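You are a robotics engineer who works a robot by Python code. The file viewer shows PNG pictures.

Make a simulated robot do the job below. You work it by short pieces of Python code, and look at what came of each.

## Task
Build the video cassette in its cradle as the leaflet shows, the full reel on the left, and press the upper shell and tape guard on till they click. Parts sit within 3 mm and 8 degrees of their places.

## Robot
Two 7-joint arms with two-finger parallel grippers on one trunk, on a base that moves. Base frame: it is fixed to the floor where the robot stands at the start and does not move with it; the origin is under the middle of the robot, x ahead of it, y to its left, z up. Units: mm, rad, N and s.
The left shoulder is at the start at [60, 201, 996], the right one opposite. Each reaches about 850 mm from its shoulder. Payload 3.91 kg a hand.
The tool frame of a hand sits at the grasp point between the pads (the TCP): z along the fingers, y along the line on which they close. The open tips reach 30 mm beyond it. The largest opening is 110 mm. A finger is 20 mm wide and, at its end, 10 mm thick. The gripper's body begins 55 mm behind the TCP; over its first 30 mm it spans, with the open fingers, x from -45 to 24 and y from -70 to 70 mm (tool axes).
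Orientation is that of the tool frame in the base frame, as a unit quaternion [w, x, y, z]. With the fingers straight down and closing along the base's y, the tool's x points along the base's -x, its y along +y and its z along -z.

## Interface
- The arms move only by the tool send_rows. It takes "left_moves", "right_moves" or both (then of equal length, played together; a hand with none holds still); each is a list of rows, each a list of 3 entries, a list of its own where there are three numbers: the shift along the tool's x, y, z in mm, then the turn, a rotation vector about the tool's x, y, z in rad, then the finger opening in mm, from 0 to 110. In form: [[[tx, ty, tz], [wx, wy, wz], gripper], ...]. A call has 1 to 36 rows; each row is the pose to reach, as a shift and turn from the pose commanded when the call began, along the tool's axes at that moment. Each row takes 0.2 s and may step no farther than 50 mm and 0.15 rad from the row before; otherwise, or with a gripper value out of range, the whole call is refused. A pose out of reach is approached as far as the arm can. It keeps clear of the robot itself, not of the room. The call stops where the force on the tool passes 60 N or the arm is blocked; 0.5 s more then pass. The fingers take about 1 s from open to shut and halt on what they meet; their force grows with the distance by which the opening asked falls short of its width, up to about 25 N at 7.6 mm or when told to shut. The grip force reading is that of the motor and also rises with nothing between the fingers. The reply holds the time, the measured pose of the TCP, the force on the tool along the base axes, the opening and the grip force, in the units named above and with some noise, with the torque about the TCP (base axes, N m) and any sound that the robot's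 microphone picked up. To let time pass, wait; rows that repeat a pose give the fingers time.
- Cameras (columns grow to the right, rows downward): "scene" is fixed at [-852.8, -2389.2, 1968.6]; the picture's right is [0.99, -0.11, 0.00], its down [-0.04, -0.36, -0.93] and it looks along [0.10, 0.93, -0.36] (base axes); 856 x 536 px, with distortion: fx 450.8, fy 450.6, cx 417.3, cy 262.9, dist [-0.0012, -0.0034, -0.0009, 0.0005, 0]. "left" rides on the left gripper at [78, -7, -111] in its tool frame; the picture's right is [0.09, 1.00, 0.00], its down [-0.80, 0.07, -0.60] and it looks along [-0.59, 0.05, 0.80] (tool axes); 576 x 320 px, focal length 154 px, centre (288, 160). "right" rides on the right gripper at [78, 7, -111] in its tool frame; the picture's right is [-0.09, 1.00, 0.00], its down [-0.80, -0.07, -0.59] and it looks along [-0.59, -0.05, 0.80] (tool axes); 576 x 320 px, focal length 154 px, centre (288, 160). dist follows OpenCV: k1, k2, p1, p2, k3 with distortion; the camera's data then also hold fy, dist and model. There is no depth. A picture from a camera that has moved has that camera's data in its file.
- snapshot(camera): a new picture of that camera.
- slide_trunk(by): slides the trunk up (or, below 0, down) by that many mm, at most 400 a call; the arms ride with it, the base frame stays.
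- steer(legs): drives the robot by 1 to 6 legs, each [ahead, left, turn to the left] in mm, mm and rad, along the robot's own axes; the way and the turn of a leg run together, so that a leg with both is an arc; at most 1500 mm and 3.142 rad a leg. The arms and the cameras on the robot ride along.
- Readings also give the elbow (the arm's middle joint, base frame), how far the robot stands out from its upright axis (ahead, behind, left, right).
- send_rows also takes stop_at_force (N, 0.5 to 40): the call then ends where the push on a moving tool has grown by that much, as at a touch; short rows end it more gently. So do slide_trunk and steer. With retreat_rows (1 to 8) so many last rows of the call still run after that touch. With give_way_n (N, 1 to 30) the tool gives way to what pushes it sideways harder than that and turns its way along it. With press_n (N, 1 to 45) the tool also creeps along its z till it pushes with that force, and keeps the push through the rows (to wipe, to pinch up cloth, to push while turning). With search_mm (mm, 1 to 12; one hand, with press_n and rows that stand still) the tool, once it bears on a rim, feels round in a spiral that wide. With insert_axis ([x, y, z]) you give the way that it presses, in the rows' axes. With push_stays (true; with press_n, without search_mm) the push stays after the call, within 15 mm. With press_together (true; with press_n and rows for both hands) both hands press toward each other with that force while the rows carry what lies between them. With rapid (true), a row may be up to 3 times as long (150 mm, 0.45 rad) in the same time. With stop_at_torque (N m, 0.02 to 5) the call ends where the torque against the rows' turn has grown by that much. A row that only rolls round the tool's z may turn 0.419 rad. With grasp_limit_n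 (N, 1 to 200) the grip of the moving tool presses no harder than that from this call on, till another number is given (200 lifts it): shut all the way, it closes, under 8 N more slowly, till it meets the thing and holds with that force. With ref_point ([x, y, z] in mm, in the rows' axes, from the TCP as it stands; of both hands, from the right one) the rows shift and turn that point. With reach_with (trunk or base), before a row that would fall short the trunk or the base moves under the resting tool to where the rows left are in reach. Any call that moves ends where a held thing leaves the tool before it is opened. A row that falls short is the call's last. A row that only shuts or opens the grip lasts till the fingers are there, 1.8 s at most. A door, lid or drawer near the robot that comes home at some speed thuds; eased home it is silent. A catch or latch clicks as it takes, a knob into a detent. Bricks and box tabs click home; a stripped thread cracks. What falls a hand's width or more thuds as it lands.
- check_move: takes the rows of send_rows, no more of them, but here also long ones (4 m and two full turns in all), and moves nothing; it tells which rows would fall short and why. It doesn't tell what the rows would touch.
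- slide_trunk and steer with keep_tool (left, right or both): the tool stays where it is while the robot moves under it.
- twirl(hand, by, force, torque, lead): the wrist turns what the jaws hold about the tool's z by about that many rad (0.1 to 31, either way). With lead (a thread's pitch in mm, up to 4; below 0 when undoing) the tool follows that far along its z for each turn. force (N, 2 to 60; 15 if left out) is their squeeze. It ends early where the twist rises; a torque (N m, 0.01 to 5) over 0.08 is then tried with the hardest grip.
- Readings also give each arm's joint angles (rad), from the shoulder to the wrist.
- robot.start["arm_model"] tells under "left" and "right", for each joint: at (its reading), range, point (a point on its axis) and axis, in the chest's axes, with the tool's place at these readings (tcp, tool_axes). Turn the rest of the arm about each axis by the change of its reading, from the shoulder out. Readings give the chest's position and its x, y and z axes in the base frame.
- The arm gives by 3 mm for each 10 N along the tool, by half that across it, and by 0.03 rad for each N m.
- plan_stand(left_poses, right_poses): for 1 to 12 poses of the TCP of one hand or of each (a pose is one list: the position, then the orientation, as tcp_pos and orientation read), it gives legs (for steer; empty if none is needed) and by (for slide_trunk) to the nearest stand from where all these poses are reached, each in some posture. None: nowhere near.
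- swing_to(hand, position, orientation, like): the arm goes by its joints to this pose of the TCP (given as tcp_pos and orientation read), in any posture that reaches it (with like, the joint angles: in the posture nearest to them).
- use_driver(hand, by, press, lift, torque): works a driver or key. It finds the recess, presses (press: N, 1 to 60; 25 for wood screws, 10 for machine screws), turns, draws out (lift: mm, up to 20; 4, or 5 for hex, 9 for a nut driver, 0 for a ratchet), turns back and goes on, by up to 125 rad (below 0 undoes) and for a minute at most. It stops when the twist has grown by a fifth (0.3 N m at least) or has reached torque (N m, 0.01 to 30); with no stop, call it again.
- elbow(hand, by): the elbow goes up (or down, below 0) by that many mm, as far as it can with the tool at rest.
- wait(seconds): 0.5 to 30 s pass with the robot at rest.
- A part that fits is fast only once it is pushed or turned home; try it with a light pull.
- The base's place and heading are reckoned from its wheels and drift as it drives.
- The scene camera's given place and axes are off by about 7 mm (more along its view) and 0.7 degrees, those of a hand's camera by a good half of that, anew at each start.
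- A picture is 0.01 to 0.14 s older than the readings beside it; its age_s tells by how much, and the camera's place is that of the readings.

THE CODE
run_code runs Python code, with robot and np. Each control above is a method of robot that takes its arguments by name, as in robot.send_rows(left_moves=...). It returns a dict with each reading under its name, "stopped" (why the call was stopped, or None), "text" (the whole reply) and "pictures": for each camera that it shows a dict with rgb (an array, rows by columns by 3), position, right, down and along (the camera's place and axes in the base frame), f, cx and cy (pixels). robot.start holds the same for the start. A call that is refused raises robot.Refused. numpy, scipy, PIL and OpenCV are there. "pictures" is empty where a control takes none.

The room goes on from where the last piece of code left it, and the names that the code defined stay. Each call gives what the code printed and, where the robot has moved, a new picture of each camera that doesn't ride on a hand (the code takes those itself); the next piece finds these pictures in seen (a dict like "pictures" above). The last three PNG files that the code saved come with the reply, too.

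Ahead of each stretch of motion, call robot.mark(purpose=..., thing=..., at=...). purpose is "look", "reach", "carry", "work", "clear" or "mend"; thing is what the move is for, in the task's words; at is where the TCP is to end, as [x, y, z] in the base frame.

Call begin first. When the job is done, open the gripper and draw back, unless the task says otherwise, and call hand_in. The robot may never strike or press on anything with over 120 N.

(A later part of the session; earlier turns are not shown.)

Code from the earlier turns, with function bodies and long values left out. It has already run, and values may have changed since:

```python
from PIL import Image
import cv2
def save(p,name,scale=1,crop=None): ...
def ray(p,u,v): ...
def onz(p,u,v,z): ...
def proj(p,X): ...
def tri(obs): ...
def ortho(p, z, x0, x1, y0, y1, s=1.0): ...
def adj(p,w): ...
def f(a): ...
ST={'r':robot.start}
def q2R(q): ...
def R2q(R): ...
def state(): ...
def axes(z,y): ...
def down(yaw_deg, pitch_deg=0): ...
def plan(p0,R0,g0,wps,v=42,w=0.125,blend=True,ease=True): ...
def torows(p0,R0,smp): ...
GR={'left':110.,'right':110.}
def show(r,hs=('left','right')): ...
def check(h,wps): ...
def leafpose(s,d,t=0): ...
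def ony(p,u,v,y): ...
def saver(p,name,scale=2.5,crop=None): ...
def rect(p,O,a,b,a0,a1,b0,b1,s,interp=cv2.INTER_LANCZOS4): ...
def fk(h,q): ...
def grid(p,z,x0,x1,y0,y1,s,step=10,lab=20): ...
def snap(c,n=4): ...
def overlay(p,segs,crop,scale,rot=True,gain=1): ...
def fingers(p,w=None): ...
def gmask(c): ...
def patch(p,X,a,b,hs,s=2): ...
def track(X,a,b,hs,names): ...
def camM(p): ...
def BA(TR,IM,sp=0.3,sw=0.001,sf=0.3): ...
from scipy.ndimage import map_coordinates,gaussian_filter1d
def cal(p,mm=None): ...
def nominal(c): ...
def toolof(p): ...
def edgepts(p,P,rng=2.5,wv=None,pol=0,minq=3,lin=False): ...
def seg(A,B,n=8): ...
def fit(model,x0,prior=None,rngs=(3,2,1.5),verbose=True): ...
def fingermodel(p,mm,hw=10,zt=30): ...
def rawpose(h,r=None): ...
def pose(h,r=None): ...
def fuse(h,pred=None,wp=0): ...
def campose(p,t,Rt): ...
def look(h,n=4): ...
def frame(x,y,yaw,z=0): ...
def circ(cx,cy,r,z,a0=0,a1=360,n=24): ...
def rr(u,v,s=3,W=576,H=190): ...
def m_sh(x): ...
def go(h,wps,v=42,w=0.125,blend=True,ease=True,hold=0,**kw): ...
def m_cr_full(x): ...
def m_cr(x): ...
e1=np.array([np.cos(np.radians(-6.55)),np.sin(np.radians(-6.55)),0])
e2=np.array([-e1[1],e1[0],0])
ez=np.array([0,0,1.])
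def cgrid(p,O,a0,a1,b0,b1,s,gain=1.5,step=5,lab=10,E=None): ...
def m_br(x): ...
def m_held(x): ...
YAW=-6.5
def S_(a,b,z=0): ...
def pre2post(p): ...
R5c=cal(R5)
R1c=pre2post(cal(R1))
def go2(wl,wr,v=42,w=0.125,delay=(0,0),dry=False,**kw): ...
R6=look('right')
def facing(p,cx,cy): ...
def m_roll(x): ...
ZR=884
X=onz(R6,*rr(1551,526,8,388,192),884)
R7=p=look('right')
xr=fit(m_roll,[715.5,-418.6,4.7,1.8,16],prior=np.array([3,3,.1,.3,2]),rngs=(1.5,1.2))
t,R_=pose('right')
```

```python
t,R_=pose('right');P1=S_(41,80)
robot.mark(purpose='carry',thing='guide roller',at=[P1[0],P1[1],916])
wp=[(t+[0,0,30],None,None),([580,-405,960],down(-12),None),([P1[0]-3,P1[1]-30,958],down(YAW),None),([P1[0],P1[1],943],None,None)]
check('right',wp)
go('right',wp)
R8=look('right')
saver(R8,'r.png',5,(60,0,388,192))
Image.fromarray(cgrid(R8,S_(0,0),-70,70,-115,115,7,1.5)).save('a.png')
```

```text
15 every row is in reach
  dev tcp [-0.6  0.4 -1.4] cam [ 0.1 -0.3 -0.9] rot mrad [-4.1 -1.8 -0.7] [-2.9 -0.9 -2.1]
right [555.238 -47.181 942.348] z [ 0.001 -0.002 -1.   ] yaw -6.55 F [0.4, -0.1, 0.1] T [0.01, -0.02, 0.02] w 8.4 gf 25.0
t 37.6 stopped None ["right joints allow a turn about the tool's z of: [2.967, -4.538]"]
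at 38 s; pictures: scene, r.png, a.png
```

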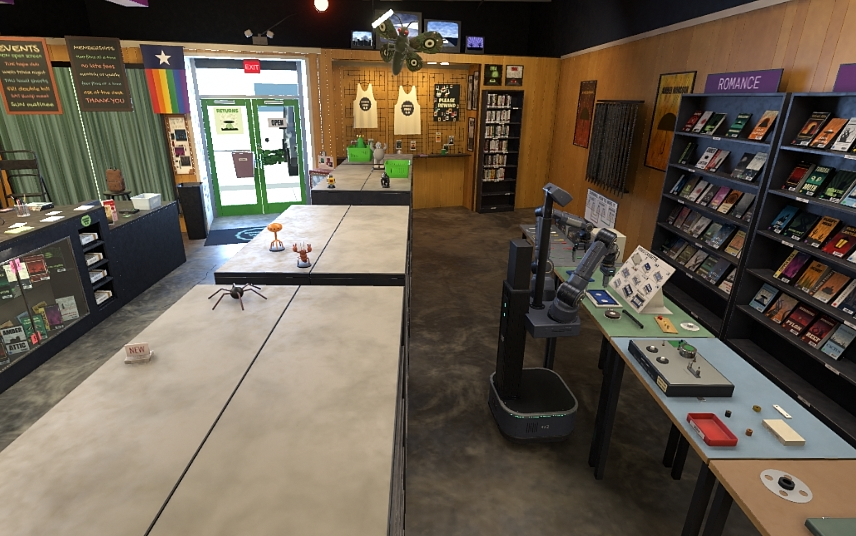

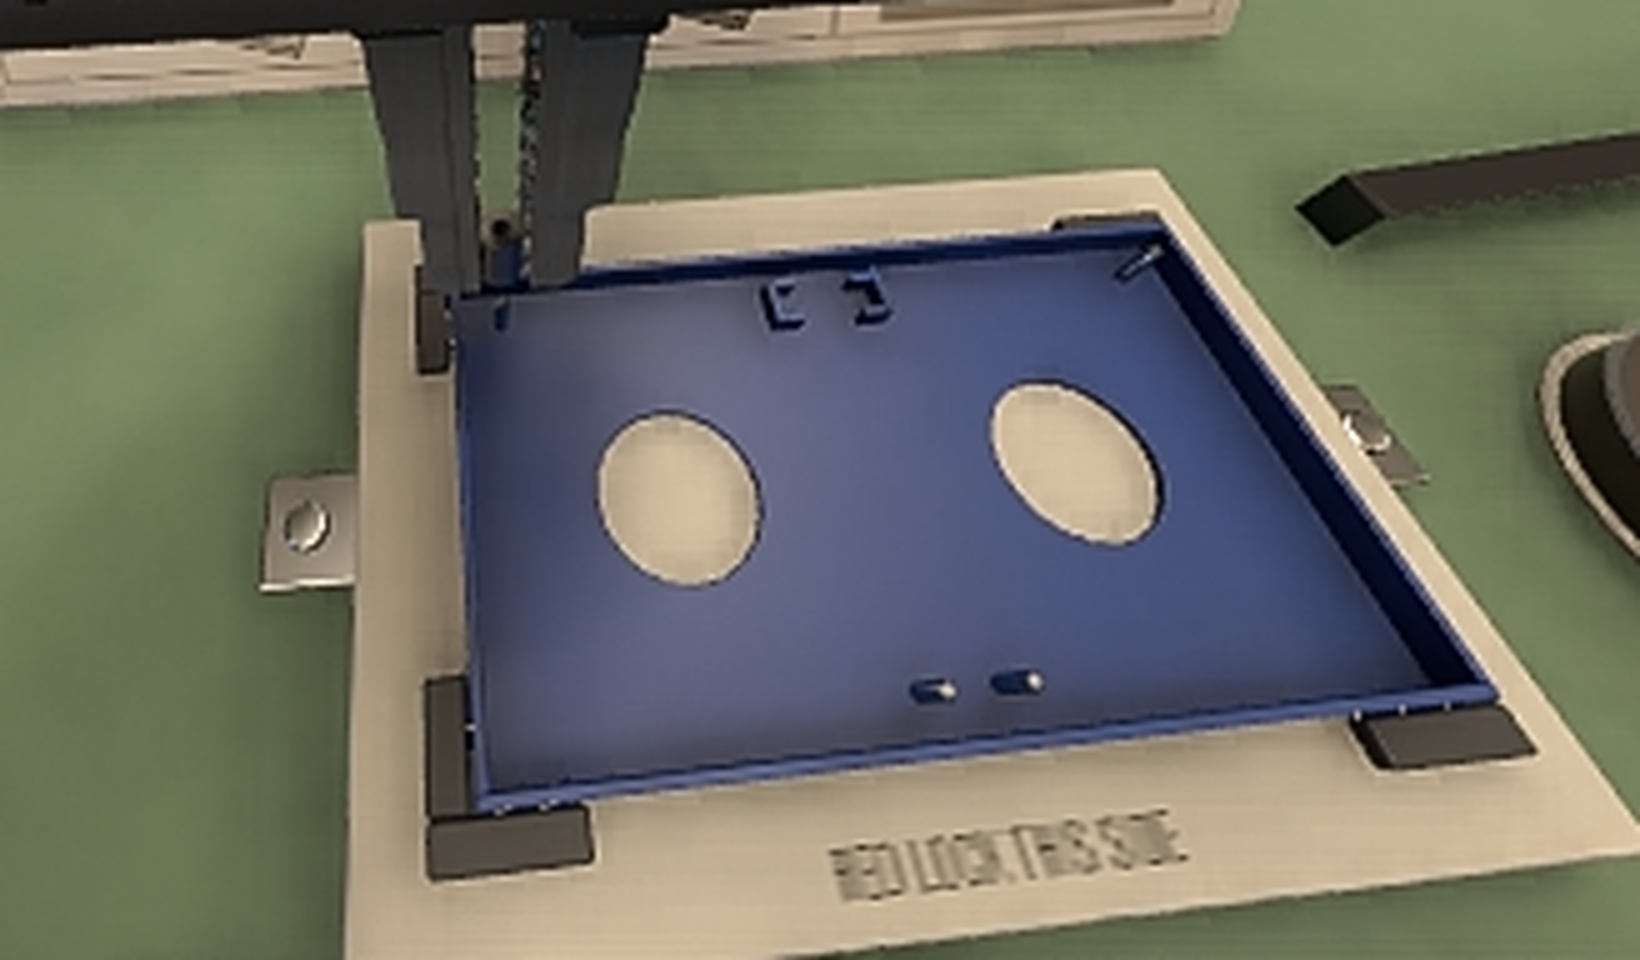

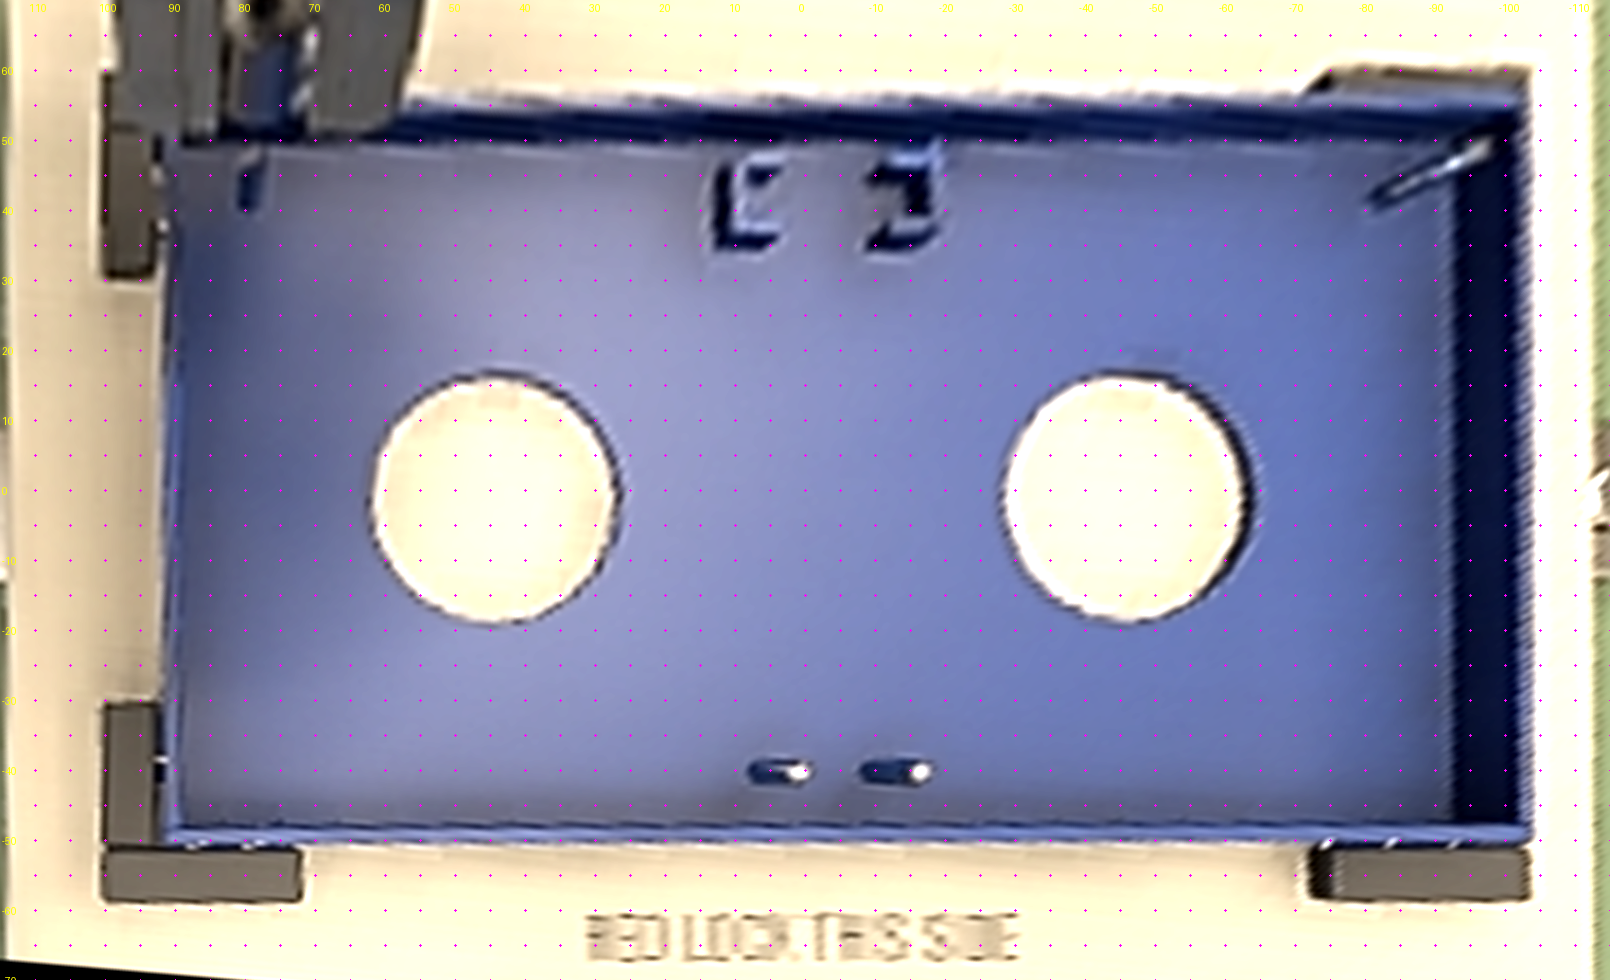

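```python
LUM=np.ones(3)/3;BLU=np.array([-.5,-.5,1.])
def visible(p,P):
    """mask points hidden by fingers/body of own hand"""
    t,Rt=p['tcp'];o=Rt.inv().apply(p['position']-t);Q=Rt.inv().apply(P-t);d=Q-o
    w=p['w']/2;ok=np.ones(len(P),bool)
    for z in np.arange(-55,33,4):
        X=o+d*((z-o[2])/d[:,2])[:,None]
        ok&=~((np.abs(X[:,0])<13)&(np.abs(X[:,1])>(w-3 if w>20 else -1))&(np.abs(X[:,1])<w+19))
    X=o+d*((-55-o[2])/d[:,2])[:,None];ok&=X[:,0]>26
    uv=proj(p,P);ok&=(uv[:,1]>5)&(uv[:,0]>5)&(uv[:,0]<571)
    return ok
def edgepts(p,P,rng=2.5,wv=None,pol=0,minq=3,vis=False):
    uv=proj(p,P);t=np.gradient(uv,axis=0);t/=np.linalg.norm(t,axis=1)[:,None];nr=np.c_[-t[:,1],t[:,0]]
    s=np.arange(-rng-1.5,rng+1.51,0.1);img=p['rgb'].astype(np.float32);out=[];ok=visible(p,P) if vis else np.ones(len(P),bool)
    for i in np.where(ok)[0]:
        Q=(uv[i]+s[:,None,None]*nr[i]+np.array([-.7,0,.7])[None,:,None]*t[i]-.5).astype(np.float32)
        v=cv2.remap(img,Q[...,0],Q[...,1],cv2.INTER_CUBIC).mean(1)
        g=gaussian_filter1d(v,5,axis=0,order=1)*10
        g=np.linalg.norm(g,axis=1) if wv is None else (np.abs(g@wv) if pol==0 else pol*(g@wv))
        j=15+g[15:-15].argmax()
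        if j in(15,len(s)-16) or g[j]<minq:continue
        d=s[j]+0.1*0.5*(g[j-1]-g[j+1])/(g[j-1]-2*g[j]+g[j+1])
        out.append((i,uv[i]+d*nr[i],nr[i]))
    return out
V=dict(vis=True)
def shellmodel(p,x,g,holes=(1,-1)):
    F=frame(x[0],x[1],x[2],x[3]);ha,hb,hr,W,Lh,H,ft=g;o=[]
    for s in holes:
        c=F([ha,s*hb,0]);a=facing(p,c[0],c[1])-x[2]
        o+=[(p,F(circ(ha,s*hb,hr,0,a-80,a+80,14)),V),(p,F(circ(ha,s*hb,hr,-ft,a+100,a+260,14)),V)]
    for s in(1,-1):
        o+=[(p,F(seg([s*W,-62,H],[s*W,62,H],24)),V),(p,F(seg([-25,s*Lh,H],[20,s*Lh,H],14)),V)]
    return o
x=fit(lambda x:shellmodel(R8,[x[0],x[1],x[2],874],x[3:]),[505.8,-123.1,-6.5,-1.7,44.7,17.3,50,92,10.5,2],prior=np.array([5,5,5,1,1,1,1,1,2,1]),rngs=(2,1.5))
GS=x[3:];x8=np.r_[x[:3],874]
O=np.array([x[0],x[1],874])
Image.fromarray(np.hstack([cgrid(R8,O,30,62,70,92,24,2.4,1,2),cgrid(R8,O,30,62,-100,-76,24,2.,1,2),cgrid(R8,O,-56,-24,-20,12,24,1.6,1,2)])).save('a.png')
Image.fromarray(np.vstack([cgrid(R8,O,30,52,-24,20,24,2.2,1,2),cgrid(R8,O+[0,0,7],28,50,-22,22,24,2.2,1,2)])).save('b.png')
print((R8['position']-O)@np.c_[e1,e2,ez],(pose('right')[0]-O)@np.c_[e1,e2,ez])
```

```text
x [ 505.79 -122.89   -6.39   -1.46   45.26   17.35   50.24   92.52    9.9     1.52] sd [0.14 0.14 0.05 0.15 0.08 0.1  0.15 0.18 0.28 0.39] 
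 res [(14, 0.04), (14, 0.02), (14, -0.02), (14, -0.01), (20, 0.31), (14, 0.02), (24, 0.02), (14, -0.02)]
[-40.819  88.477 178.169] [40.49  80.86  68.348]
at 38 s; pictures: a.png, b.png
```

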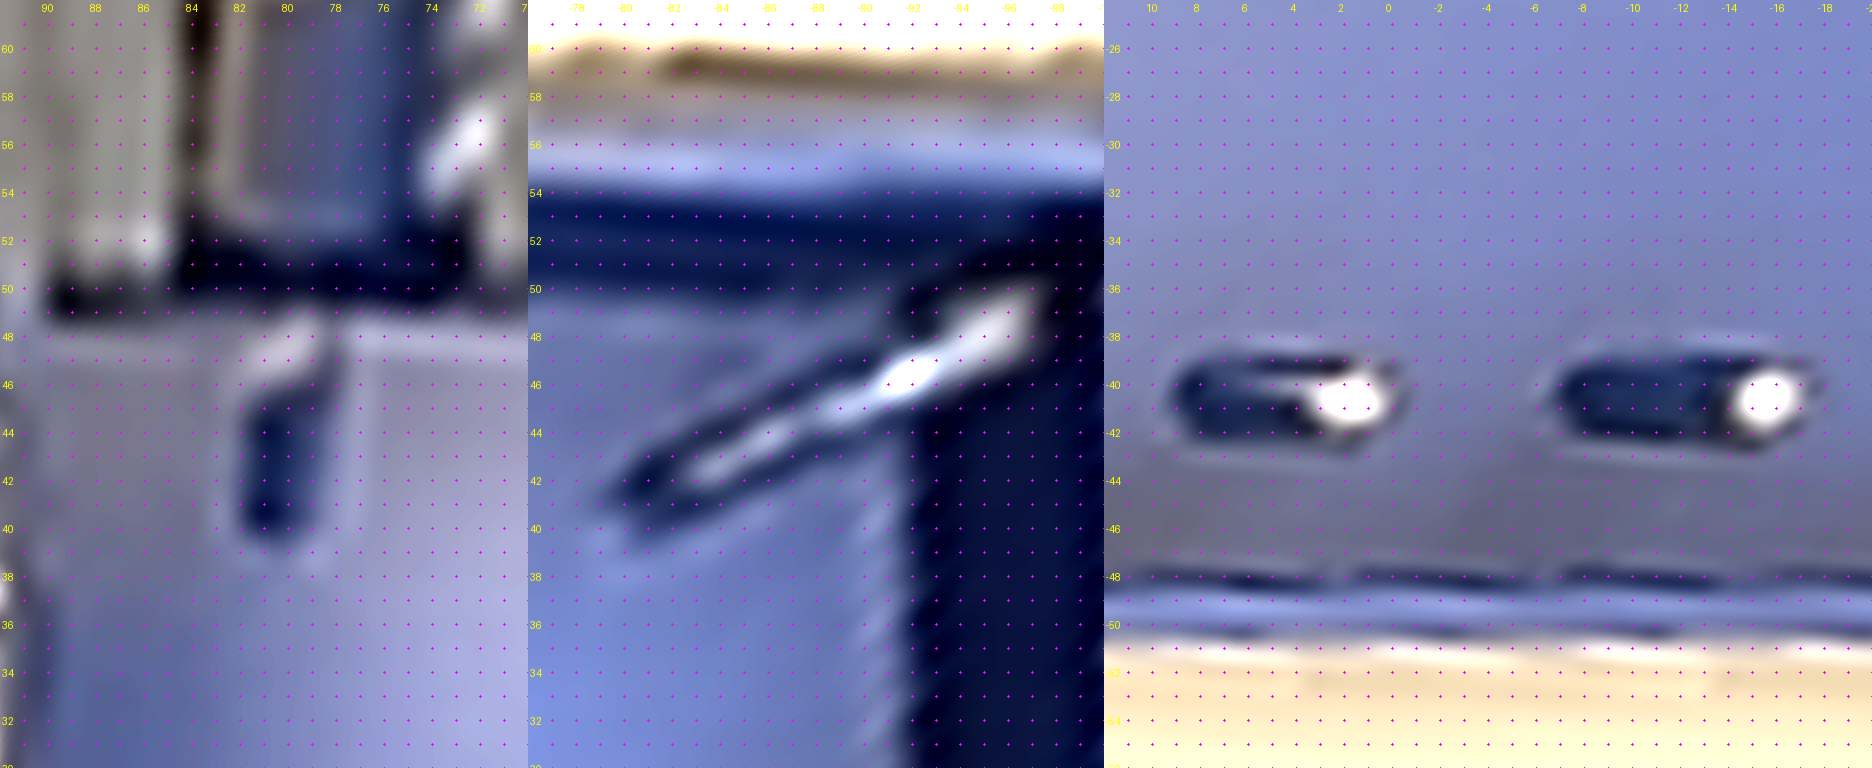

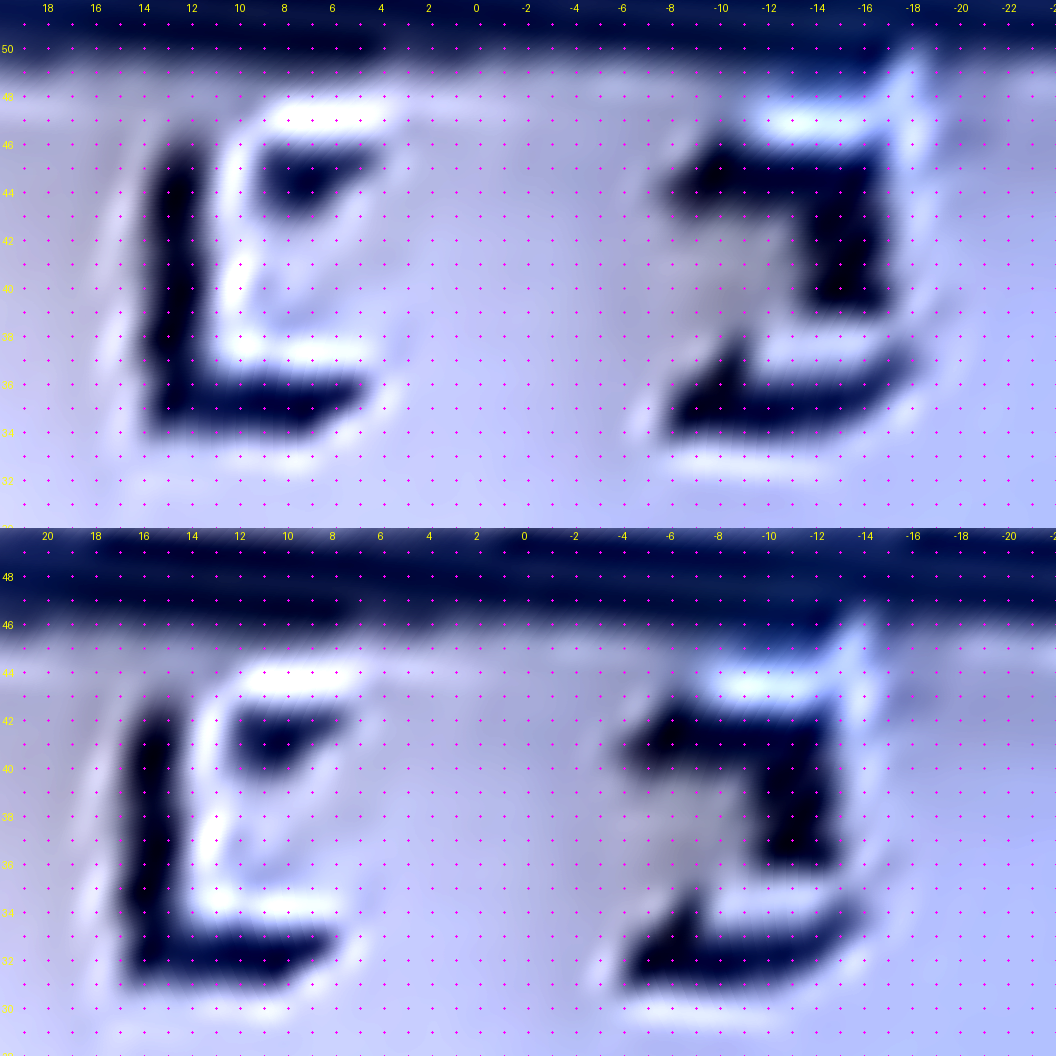

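```python
GS=GS*0.997
def shellpose(p,x0=None,holes=(1,-1)):
    x0=x8 if x0 is None else x0
    x=fit(lambda x:shellmodel(p,x,GS,holes),x0,prior=np.ones(4)*5,rngs=(3,1.5));return x,frame(*x)
x,F=shellpose(R8)
PIN=np.array([40.6,80.4,14.2]);TIP=np.array([-0.3,0.05,38.4])
def offs(h,target,tip):
    t,R_=pose(h);d=target-(t+R_.apply(tip));print('offset e1,e2,z',d@np.c_[e1,e2,ez]);return t,d
t,d=offs('right',F(PIN),TIP)
go('right',[(t+d+[0,0,2.5],None,None)],v=8)
R9=look('right');x,F=shellpose(R9);t,d=offs('right',F(PIN),TIP)
tt,R_=pose('right')
overlay(R9,[tt+R_.apply(circ(-.3,.05,4.75,22.4)),tt+R_.apply(circ(-.3,.05,4.75,38.4)),F(circ(40.6,80.4,1.5,0))],(250,110,330,170),14,gain=1.8).save('a.png')
```

```text
x [ 505.7  -122.61   -6.39  874.54] sd [0.04 0.07 0.05 0.11] 
 res [(14, 0.04), (14, 0.02), (14, -0.02), (14, -0.01), (20, 0.31), (14, 0.02), (24, 0.01), (14, -0.01)]
offset e1,e2,z [ -0.573  -0.056 -15.21 ]
  dev tcp [-0.7  0.3  0.8] cam [-2.1 -0.6  1.1] rot mrad [-4.1 -0.9  0.1] [-1.4 -1.4 -1. ]
right [554.313 -47.212 929.868] z [ 0.001 -0.003 -1.   ] yaw -6.55 F [0.3, 0.4, -0.8] T [0.01, 0.0, 0.02] w 8.4 gf 25.4
t 38.6 stopped None ["right joints allow a turn about the tool's z of: [2.967, -4.538]"]
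x [ 506.29 -123.13   -6.38  873.45] sd [0.03 0.07 0.05 0.09] 
 res [(14, 0.02), (14, 0.02), (14, -0.0), (14, -0.0), (20, 0.11), (14, -0.01), (24, 0.0), (14, -0.01)]
offset e1,e2,z [ 0.961 -0.336 -3.817]
at 39 s; pictures: scene, a.png
```

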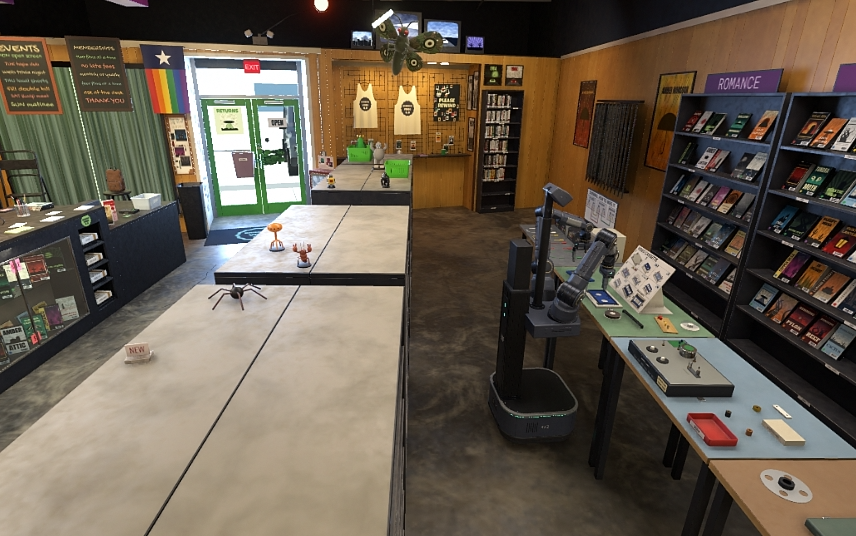

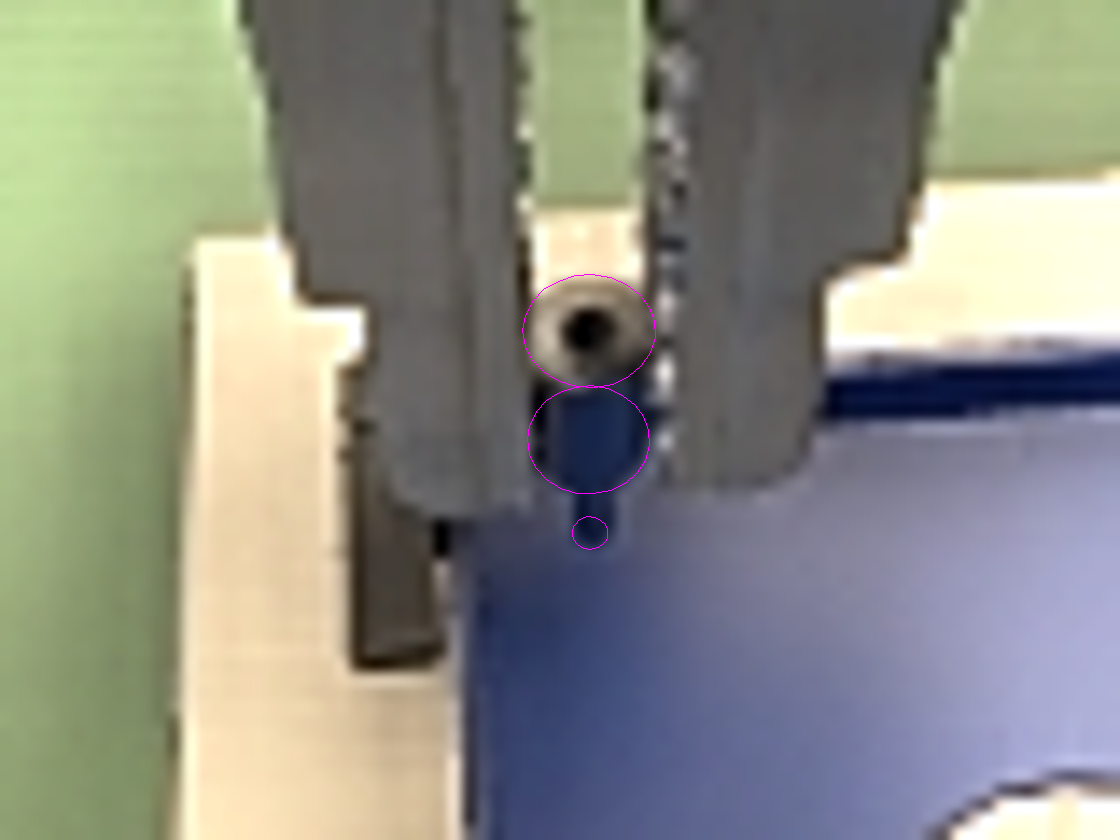

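```python
tg=t+0.8*e1-0.5*e2
r=go('right',[(tg+[0,0,-1.2],None,None),([tg[0],tg[1],915.8],None,None)],v=2.5,stop_at_force=3.5)
R10=look('right');x,F=shellpose(R10);t,d=offs('right',F(PIN),TIP)
def rollview(p,F,s=1):
    tt,R_=p['tcp']
    overlay(p,[tt+R_.apply(circ(TIP[0],TIP[1],4.75,TIP[2]-16)),F(circ(40.6,s*80.4,4.75,0))],(250,110,330,170),14,gain=1.8).save('a.png')
rollview(R10,F)
```

```text
dev tcp [-1.8 -0.8  1.3] cam [-2.   0.1  1.2] rot mrad [-1.4 -0.7  0.2] [ 0.2 -0.5 -2.7]
right [554.58  -47.889 916.107] z [ 0.001 -0.003 -1.   ] yaw -6.57 F [-0.5, 0.7, -0.1] T [0.03, 0.0, 0.02] w 8.4 gf 25.4
t 40.4 stopped None ["right joints allow a turn about the tool's z of: [2.967, -4.538]"]
x [ 506.55 -122.75   -6.51  873.78] sd [0.03 0.06 0.04 0.08] 
 res [(14, -0.04), (14, 0.07), (14, -0.03), (14, 0.01), (21, -0.06), (14, -0.09), (24, -0.02), (14, -0.04)]
offset e1,e2,z [ 1.015  0.633 10.269]
at 40 s; pictures: scene, a.png
```

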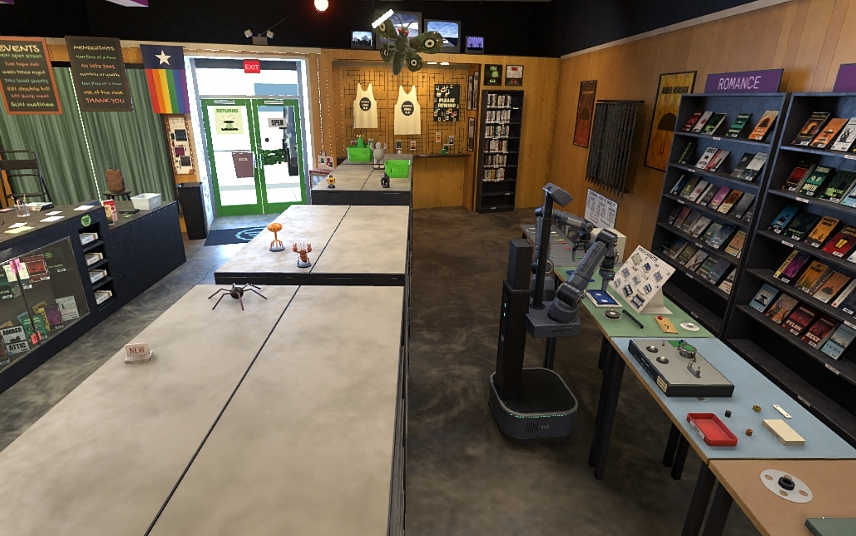

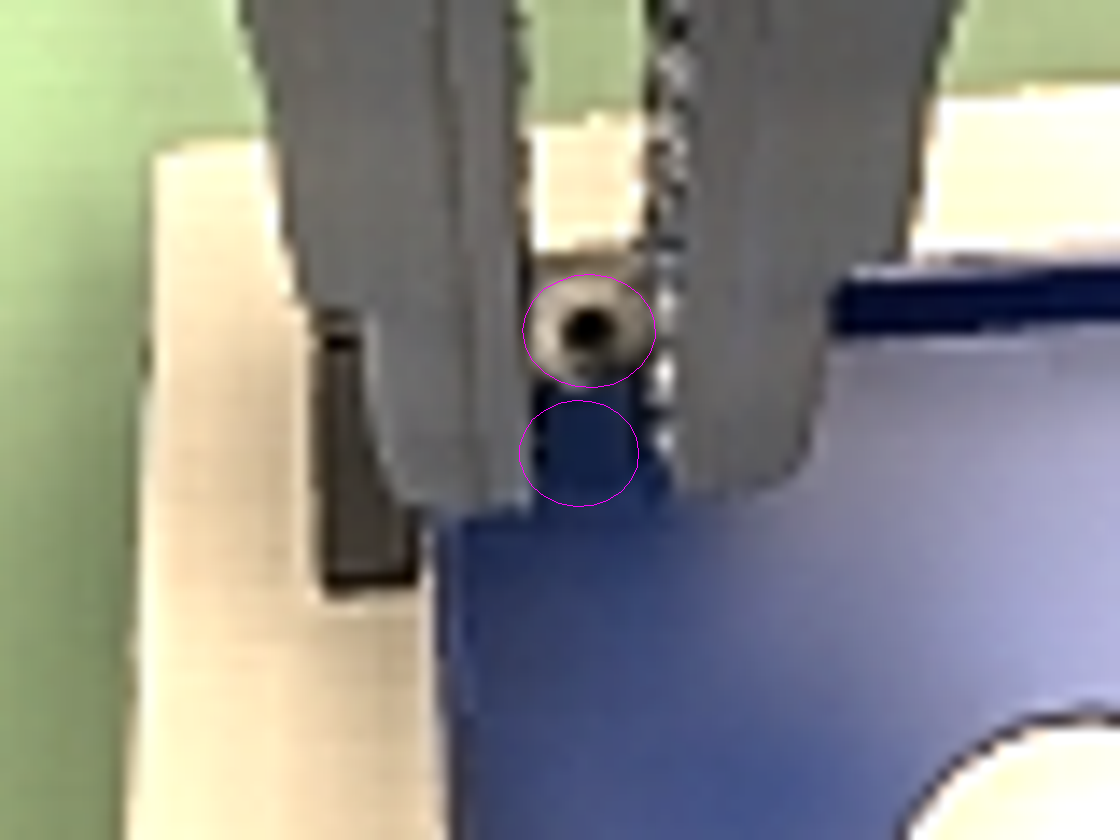

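```python
t,R_=pose('right')
robot.mark(purpose='clear',thing='guide roller',at=[560,-110,955])
go('right',[(None,None,18)],ease=False)
go('right',[(t+[0,0,22],None,20),([556,-120,950],None,24)])
R11=look('right');x,F=shellpose(R11)
saver(R11,'r.png',5,(130,0,450,192))
overlay(R11,[F(circ(40.6,80.4,4.75,0)),F(circ(40.6,80.4,4.75,16))],(325,110,385,160),16,gain=1.8).save('a.png')
O=F([0,0,0])
Image.fromarray(np.hstack([cgrid(R11,O,30,62,70,100,20,2.4,1,2),cgrid(R11,O,30,62,-100,-70,20,2.,1,2),cgrid(R11,O,-56,-24,-16,16,20,1.6,1,2)])).save('b.png')
print((R11['position']-O)@np.c_[e1,e2,ez])
```

```text
dev tcp [-1.5 -0.9  0.9] cam [-1.7 -0.1  0.8] rot mrad [-3.1  1.5  0.5] [-0.6  0.4 -2.4]
right [554.18  -48.018 916.32 ] z [ 0.001 -0.003 -1.   ] yaw -6.58 F [0.1, -0.8, 1.6] T [-0.03, 0.02, -0.02] w 18.2 gf 0.0
t 41.2 stopped None ["right joints allow a turn about the tool's z of: [2.967, -4.538]"]
  dev tcp [ 0.8 -0.2 -1.6] cam [-0.4 -0.8 -0.8] rot mrad [-2.7  1.3  2.8] [ 1.3  3.4 -1.1]
right [ 556.119 -120.275  949.328] z [-0.    -0.004 -1.   ] yaw -6.55 F [0.6, -0.2, 0.0] T [0.0, 0.0, -0.02] w 23.3 gf 0.1
t 42.4 stopped None ["right joints allow a turn about the tool's z of: [3.316, -4.538]"]
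x [ 504.28 -122.75   -6.63  873.56] sd [0.03 0.04 0.05 0.09] 
 res [(14, 0.02), (14, -0.04), (14, -0.1), (14, 0.01), (24, 0.3), (14, -0.08), (24, 0.02), (14, -0.02)]
[-29.989  16.203 185.647]
at 42 s; pictures: scene, r.png, a.png, b.png
```

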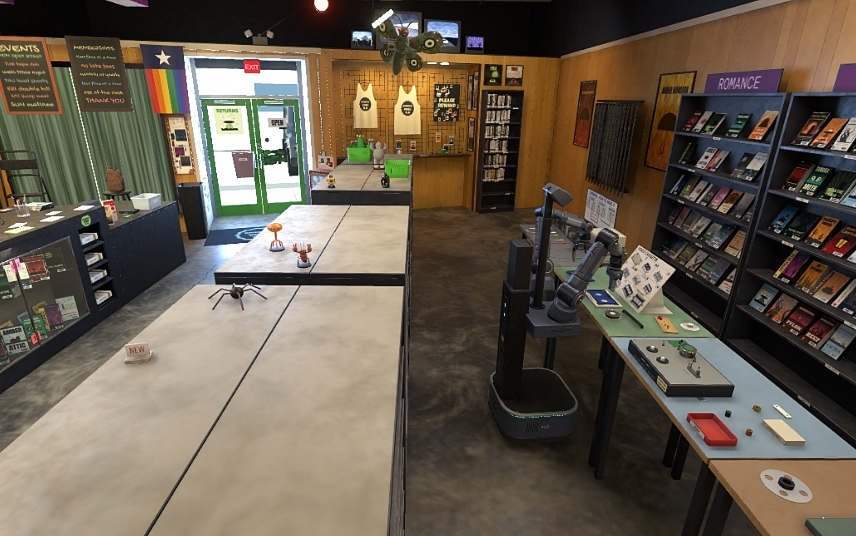

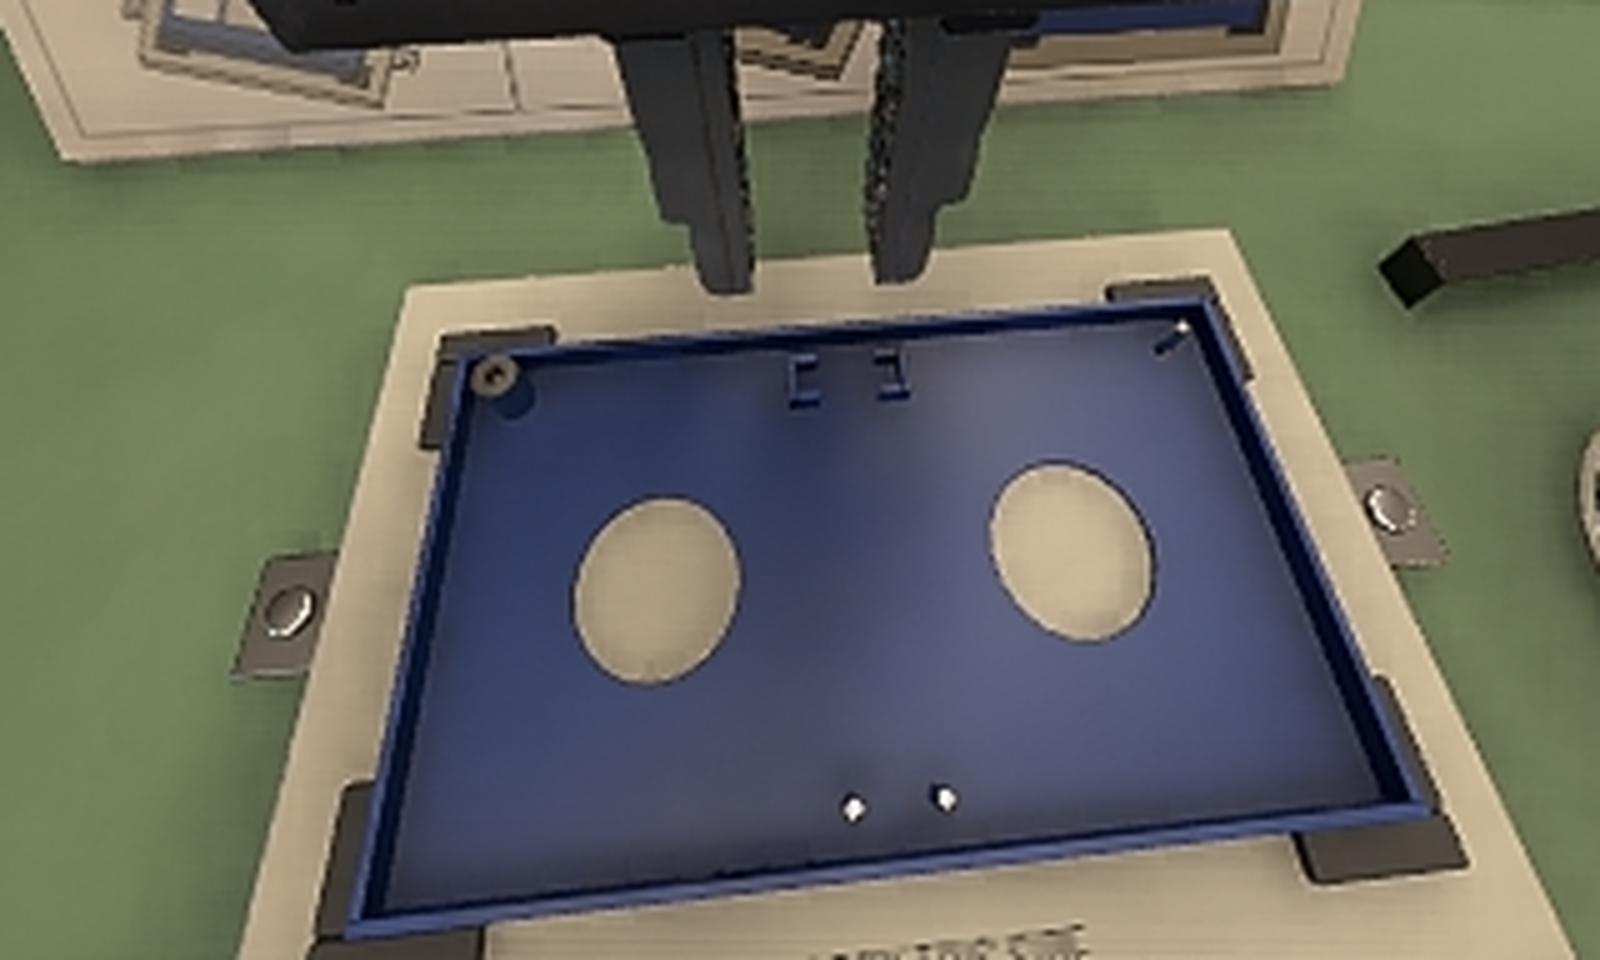

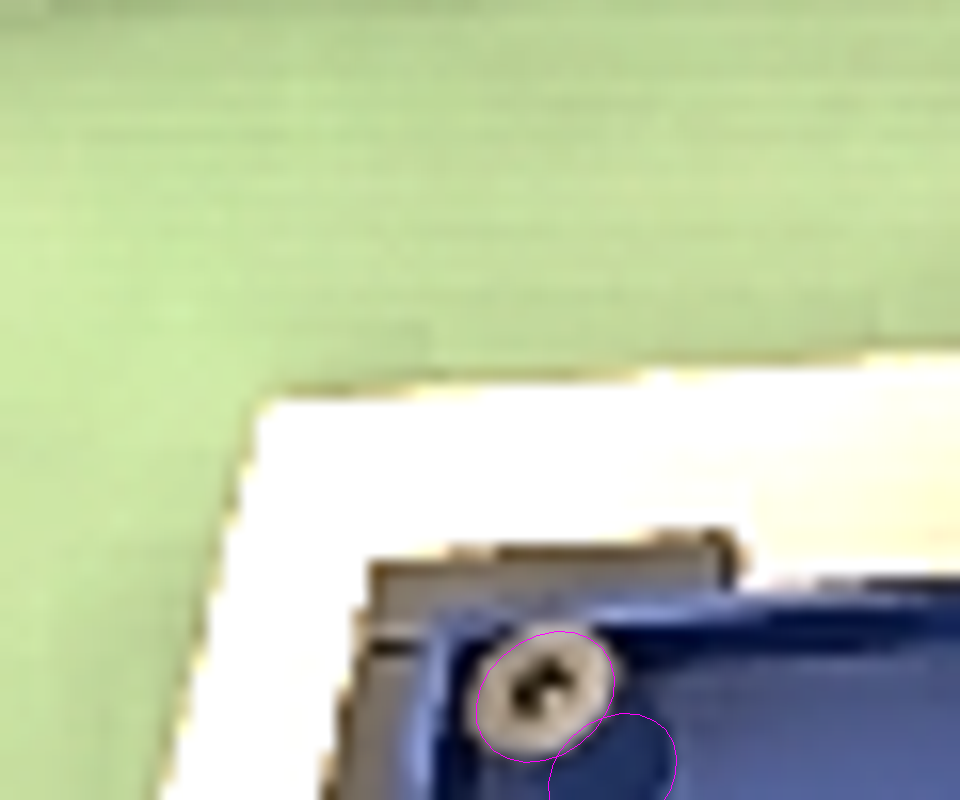

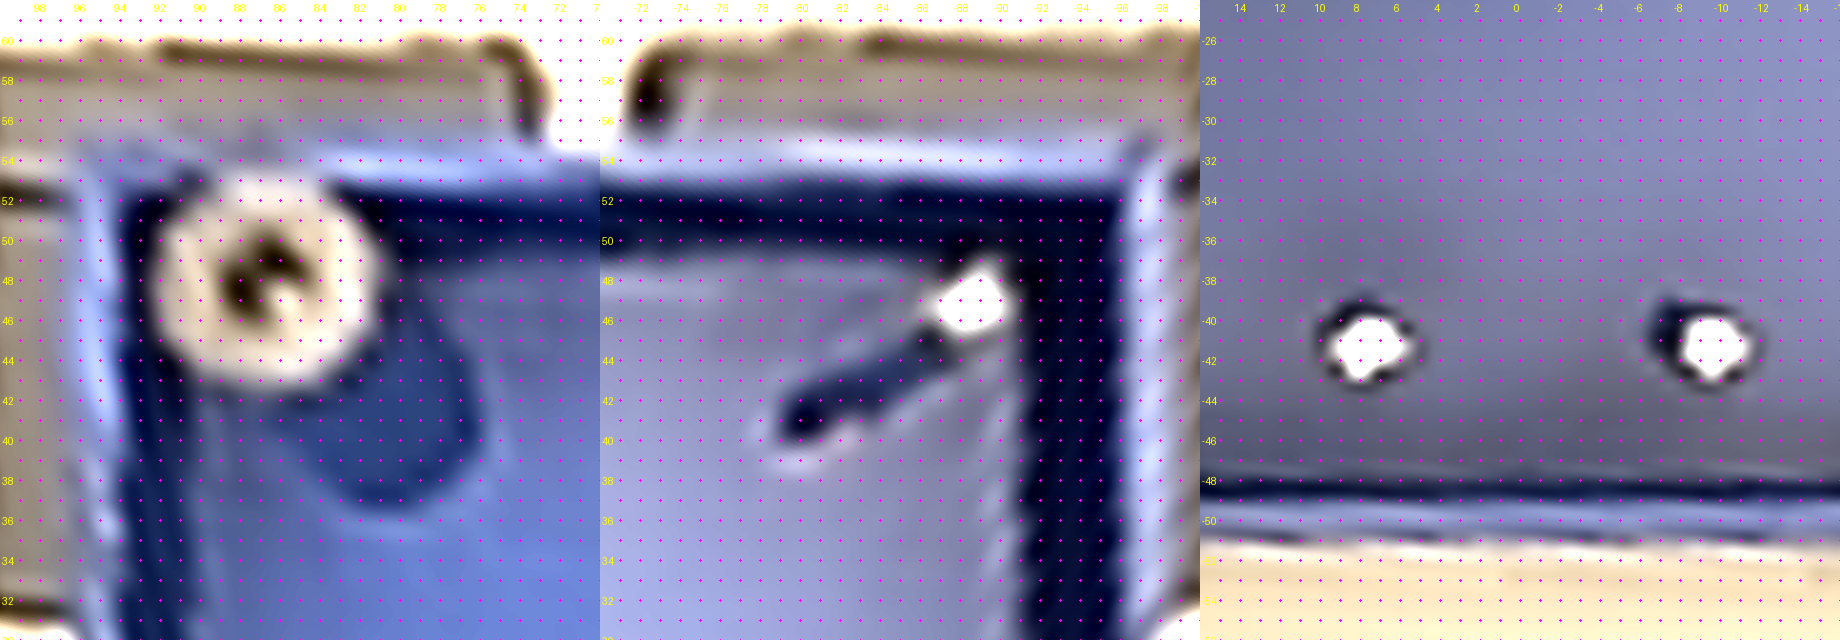

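```python
robot.mark(purpose='reach',thing='guide roller',at=[662.5,-503.9,907])
go('right',[([575,-380,960],None,None),([655,-495,950],None,18),([662.5,-503.9,922],down(YAW),16)])
R12=p=look('right');xr=fit(m_roll,[662.5,-503.9,4.7,1.8,16],prior=np.array([3,3,.3,.3,2]),rngs=(2,1.2))
overlay(R12,[circ(xr[0],xr[1],4.75,884),circ(xr[0],xr[1],4.75,868)],(230,90,390,180),9,gain=1.3).save('a.png')
```

```text
dev tcp [-0.6 -2.3 -1. ] cam [-1.5  0.1 -0.8] rot mrad [-4.   0.2  3.3] [-2.5  0.1  1.7]
right [ 661.912 -504.527  921.495] z [-0.    -0.002 -1.   ] yaw -6.42 F [0.6, 0.1, 0.5] T [-0.01, 0.03, -0.04] w 17.2 gf 0.2
t 45.4 stopped None ["right joints allow a turn about the tool's z of: [3.84, -3.142]"]
x [ 662.66 -504.71    4.72    1.77   15.63] sd [0.1  0.08 0.08 0.1  0.45] 
 res [(16, 0.0), (9, 0.01), (7, -0.0)]
at 45 s; pictures: scene, a.png
```

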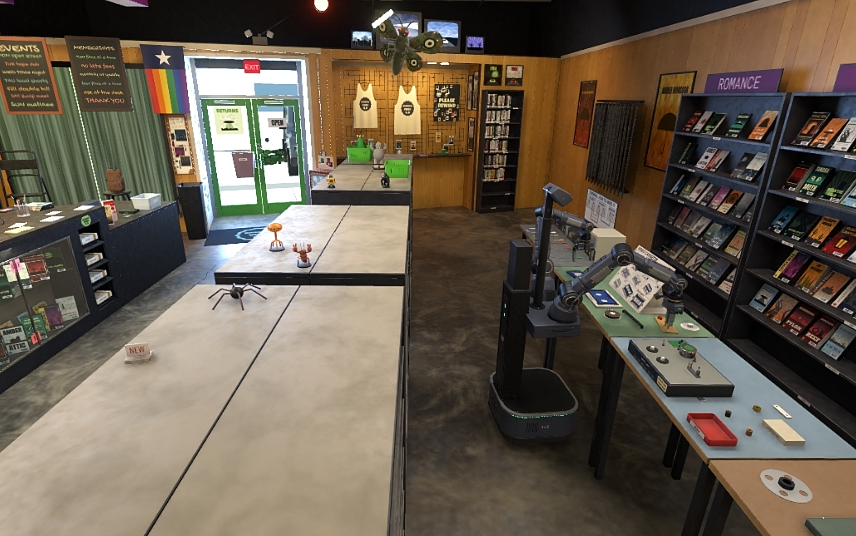

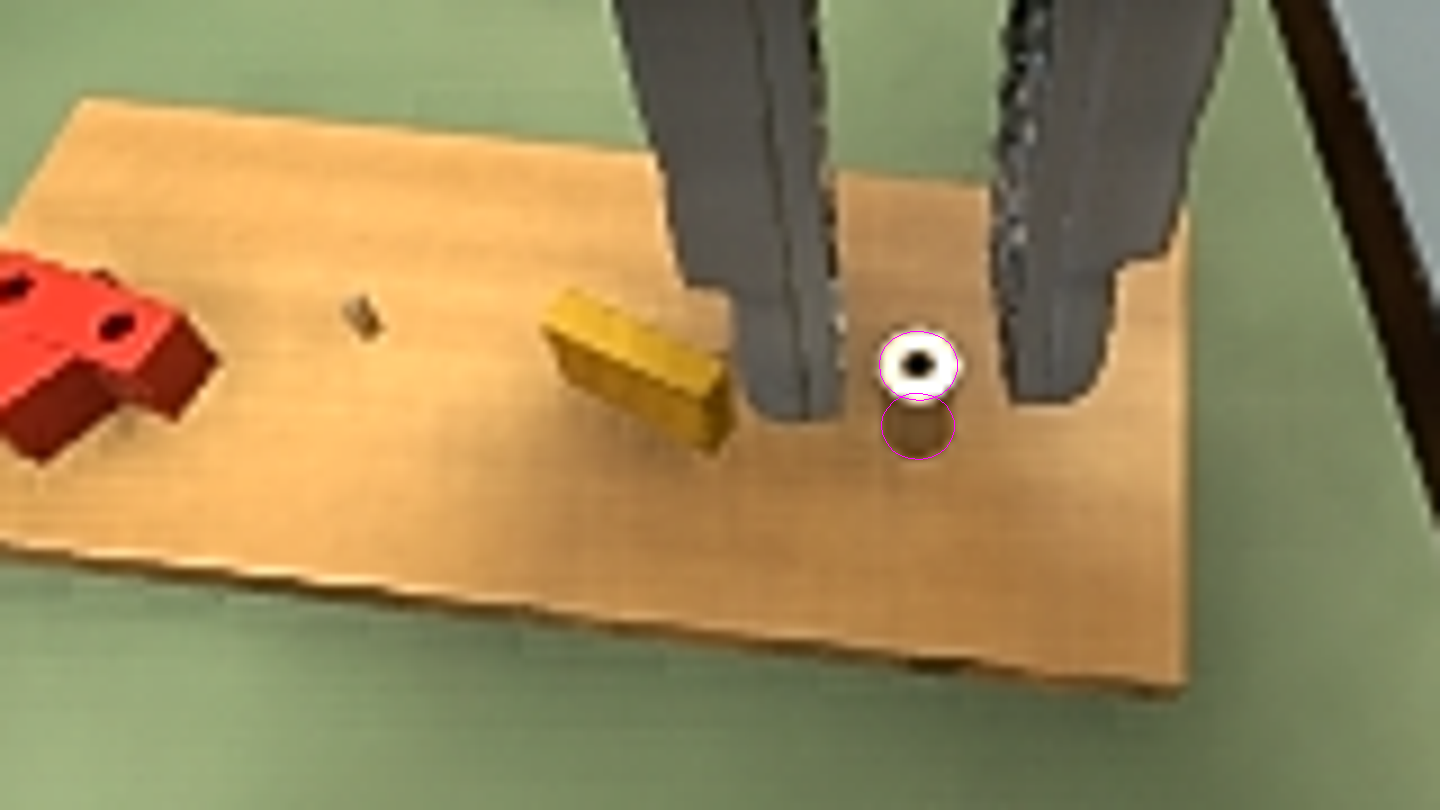

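```python
go('right',[([xr[0],xr[1],906.6],None,16)],v=10)
go('right',[(None,None,0)],ease=False)
R13=p=look('right');xr=fit(m_roll,[xr[0],xr[1],4.7,1.8,16],prior=np.array([3,3,.1,.3,2]),rngs=(1.5,1.2))
t,R_=pose('right');TIP=R_.inv().apply([xr[0],xr[1],868]-t);print('in tool',TIP)
if 7.5<ST['r']['right_gripper_width']<9.5:
    P2=F([40.6,-80.4,0])
    robot.mark(purpose='carry',thing='guide roller',at=[P2[0],P2[1],916])
    go('right',[(t+[0,0,30],None,None),([570,-380,955],None,None),([P2[0]+2,P2[1]-20,950],down(YAW),None),([P2[0]+.5,P2[1],933],None,None)])
    R14=look('right');x,F=shellpose(R14);PIN=np.array([40.6,-80.4,14.2]);t,d=offs('right',F(PIN),TIP);rollview(R14,F,-1)
```

```text
dev tcp [1.7 3.6 0.6] cam [-0.4  2.3 -0.5] rot mrad [ 3.9 -0.2 -0.1] [ 3.5  1.1 -1.3]
right [ 663.348 -501.779  906.642] z [-0.001  0.002 -1.   ] yaw -6.46 F [0.3, -0.1, 0.4] T [0.02, 0.02, 0.0] w 17.2 gf 0.0
t 47.1 stopped None ["right joints allow a turn about the tool's z of: [3.84, -3.142]"]
  dev tcp [1.1 0.7 0.9] cam [-1.2 -0.7 -0.3] rot mrad [ 0.2 -0.6  0.6] [-0.2  1.6 -0.6]
right [ 663.334 -501.779  906.708] z [-0.001  0.002 -1.   ] yaw -6.46 F [-0.2, 0.2, 0.2] T [0.01, -0.03, 0.01] w 8.4 gf 25.0
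t 47.9 stopped None ["right joints allow a turn about the tool's z of: [3.84, -3.142]"]
x [ 662.45 -504.11    4.7     1.43   16.11] sd [0.16 0.12 0.08 0.14 0.62] 
 res [(12, 0.03), (6, 0.04), (4, -0.4)]
in tool [ 0.587 -2.485 38.704]
  dev tcp [ 1.6 -2.8 -0.6] cam [ 1.6 -3.8 -0.3] rot mrad [2.1 1.9 1.3] [0.7 0.6 0.5]
right [ 536.743 -209.196  932.754] z [-0.001  0.001 -1.   ] yaw -6.47 F [0.7, -0.5, 0.4] T [0.0, -0.02, 0.0] w 8.3 gf 24.5
t 51.2 stopped None ["right joints allow a turn about the tool's z of: [3.665, -4.363]"]
x [ 505.04 -121.25   -6.7   873.03] sd [0.03 0.06 0.04 0.09] 
 res [(14, -0.0), (14, 0.01), (14, -0.07), (14, -0.16), (22, -0.46), (14, -0.09), (24, 0.04), (14, 0.08)]
offset e1,e2,z [-0.521  5.706 -6.822]
at 51 s; pictures: scene, a.png
```

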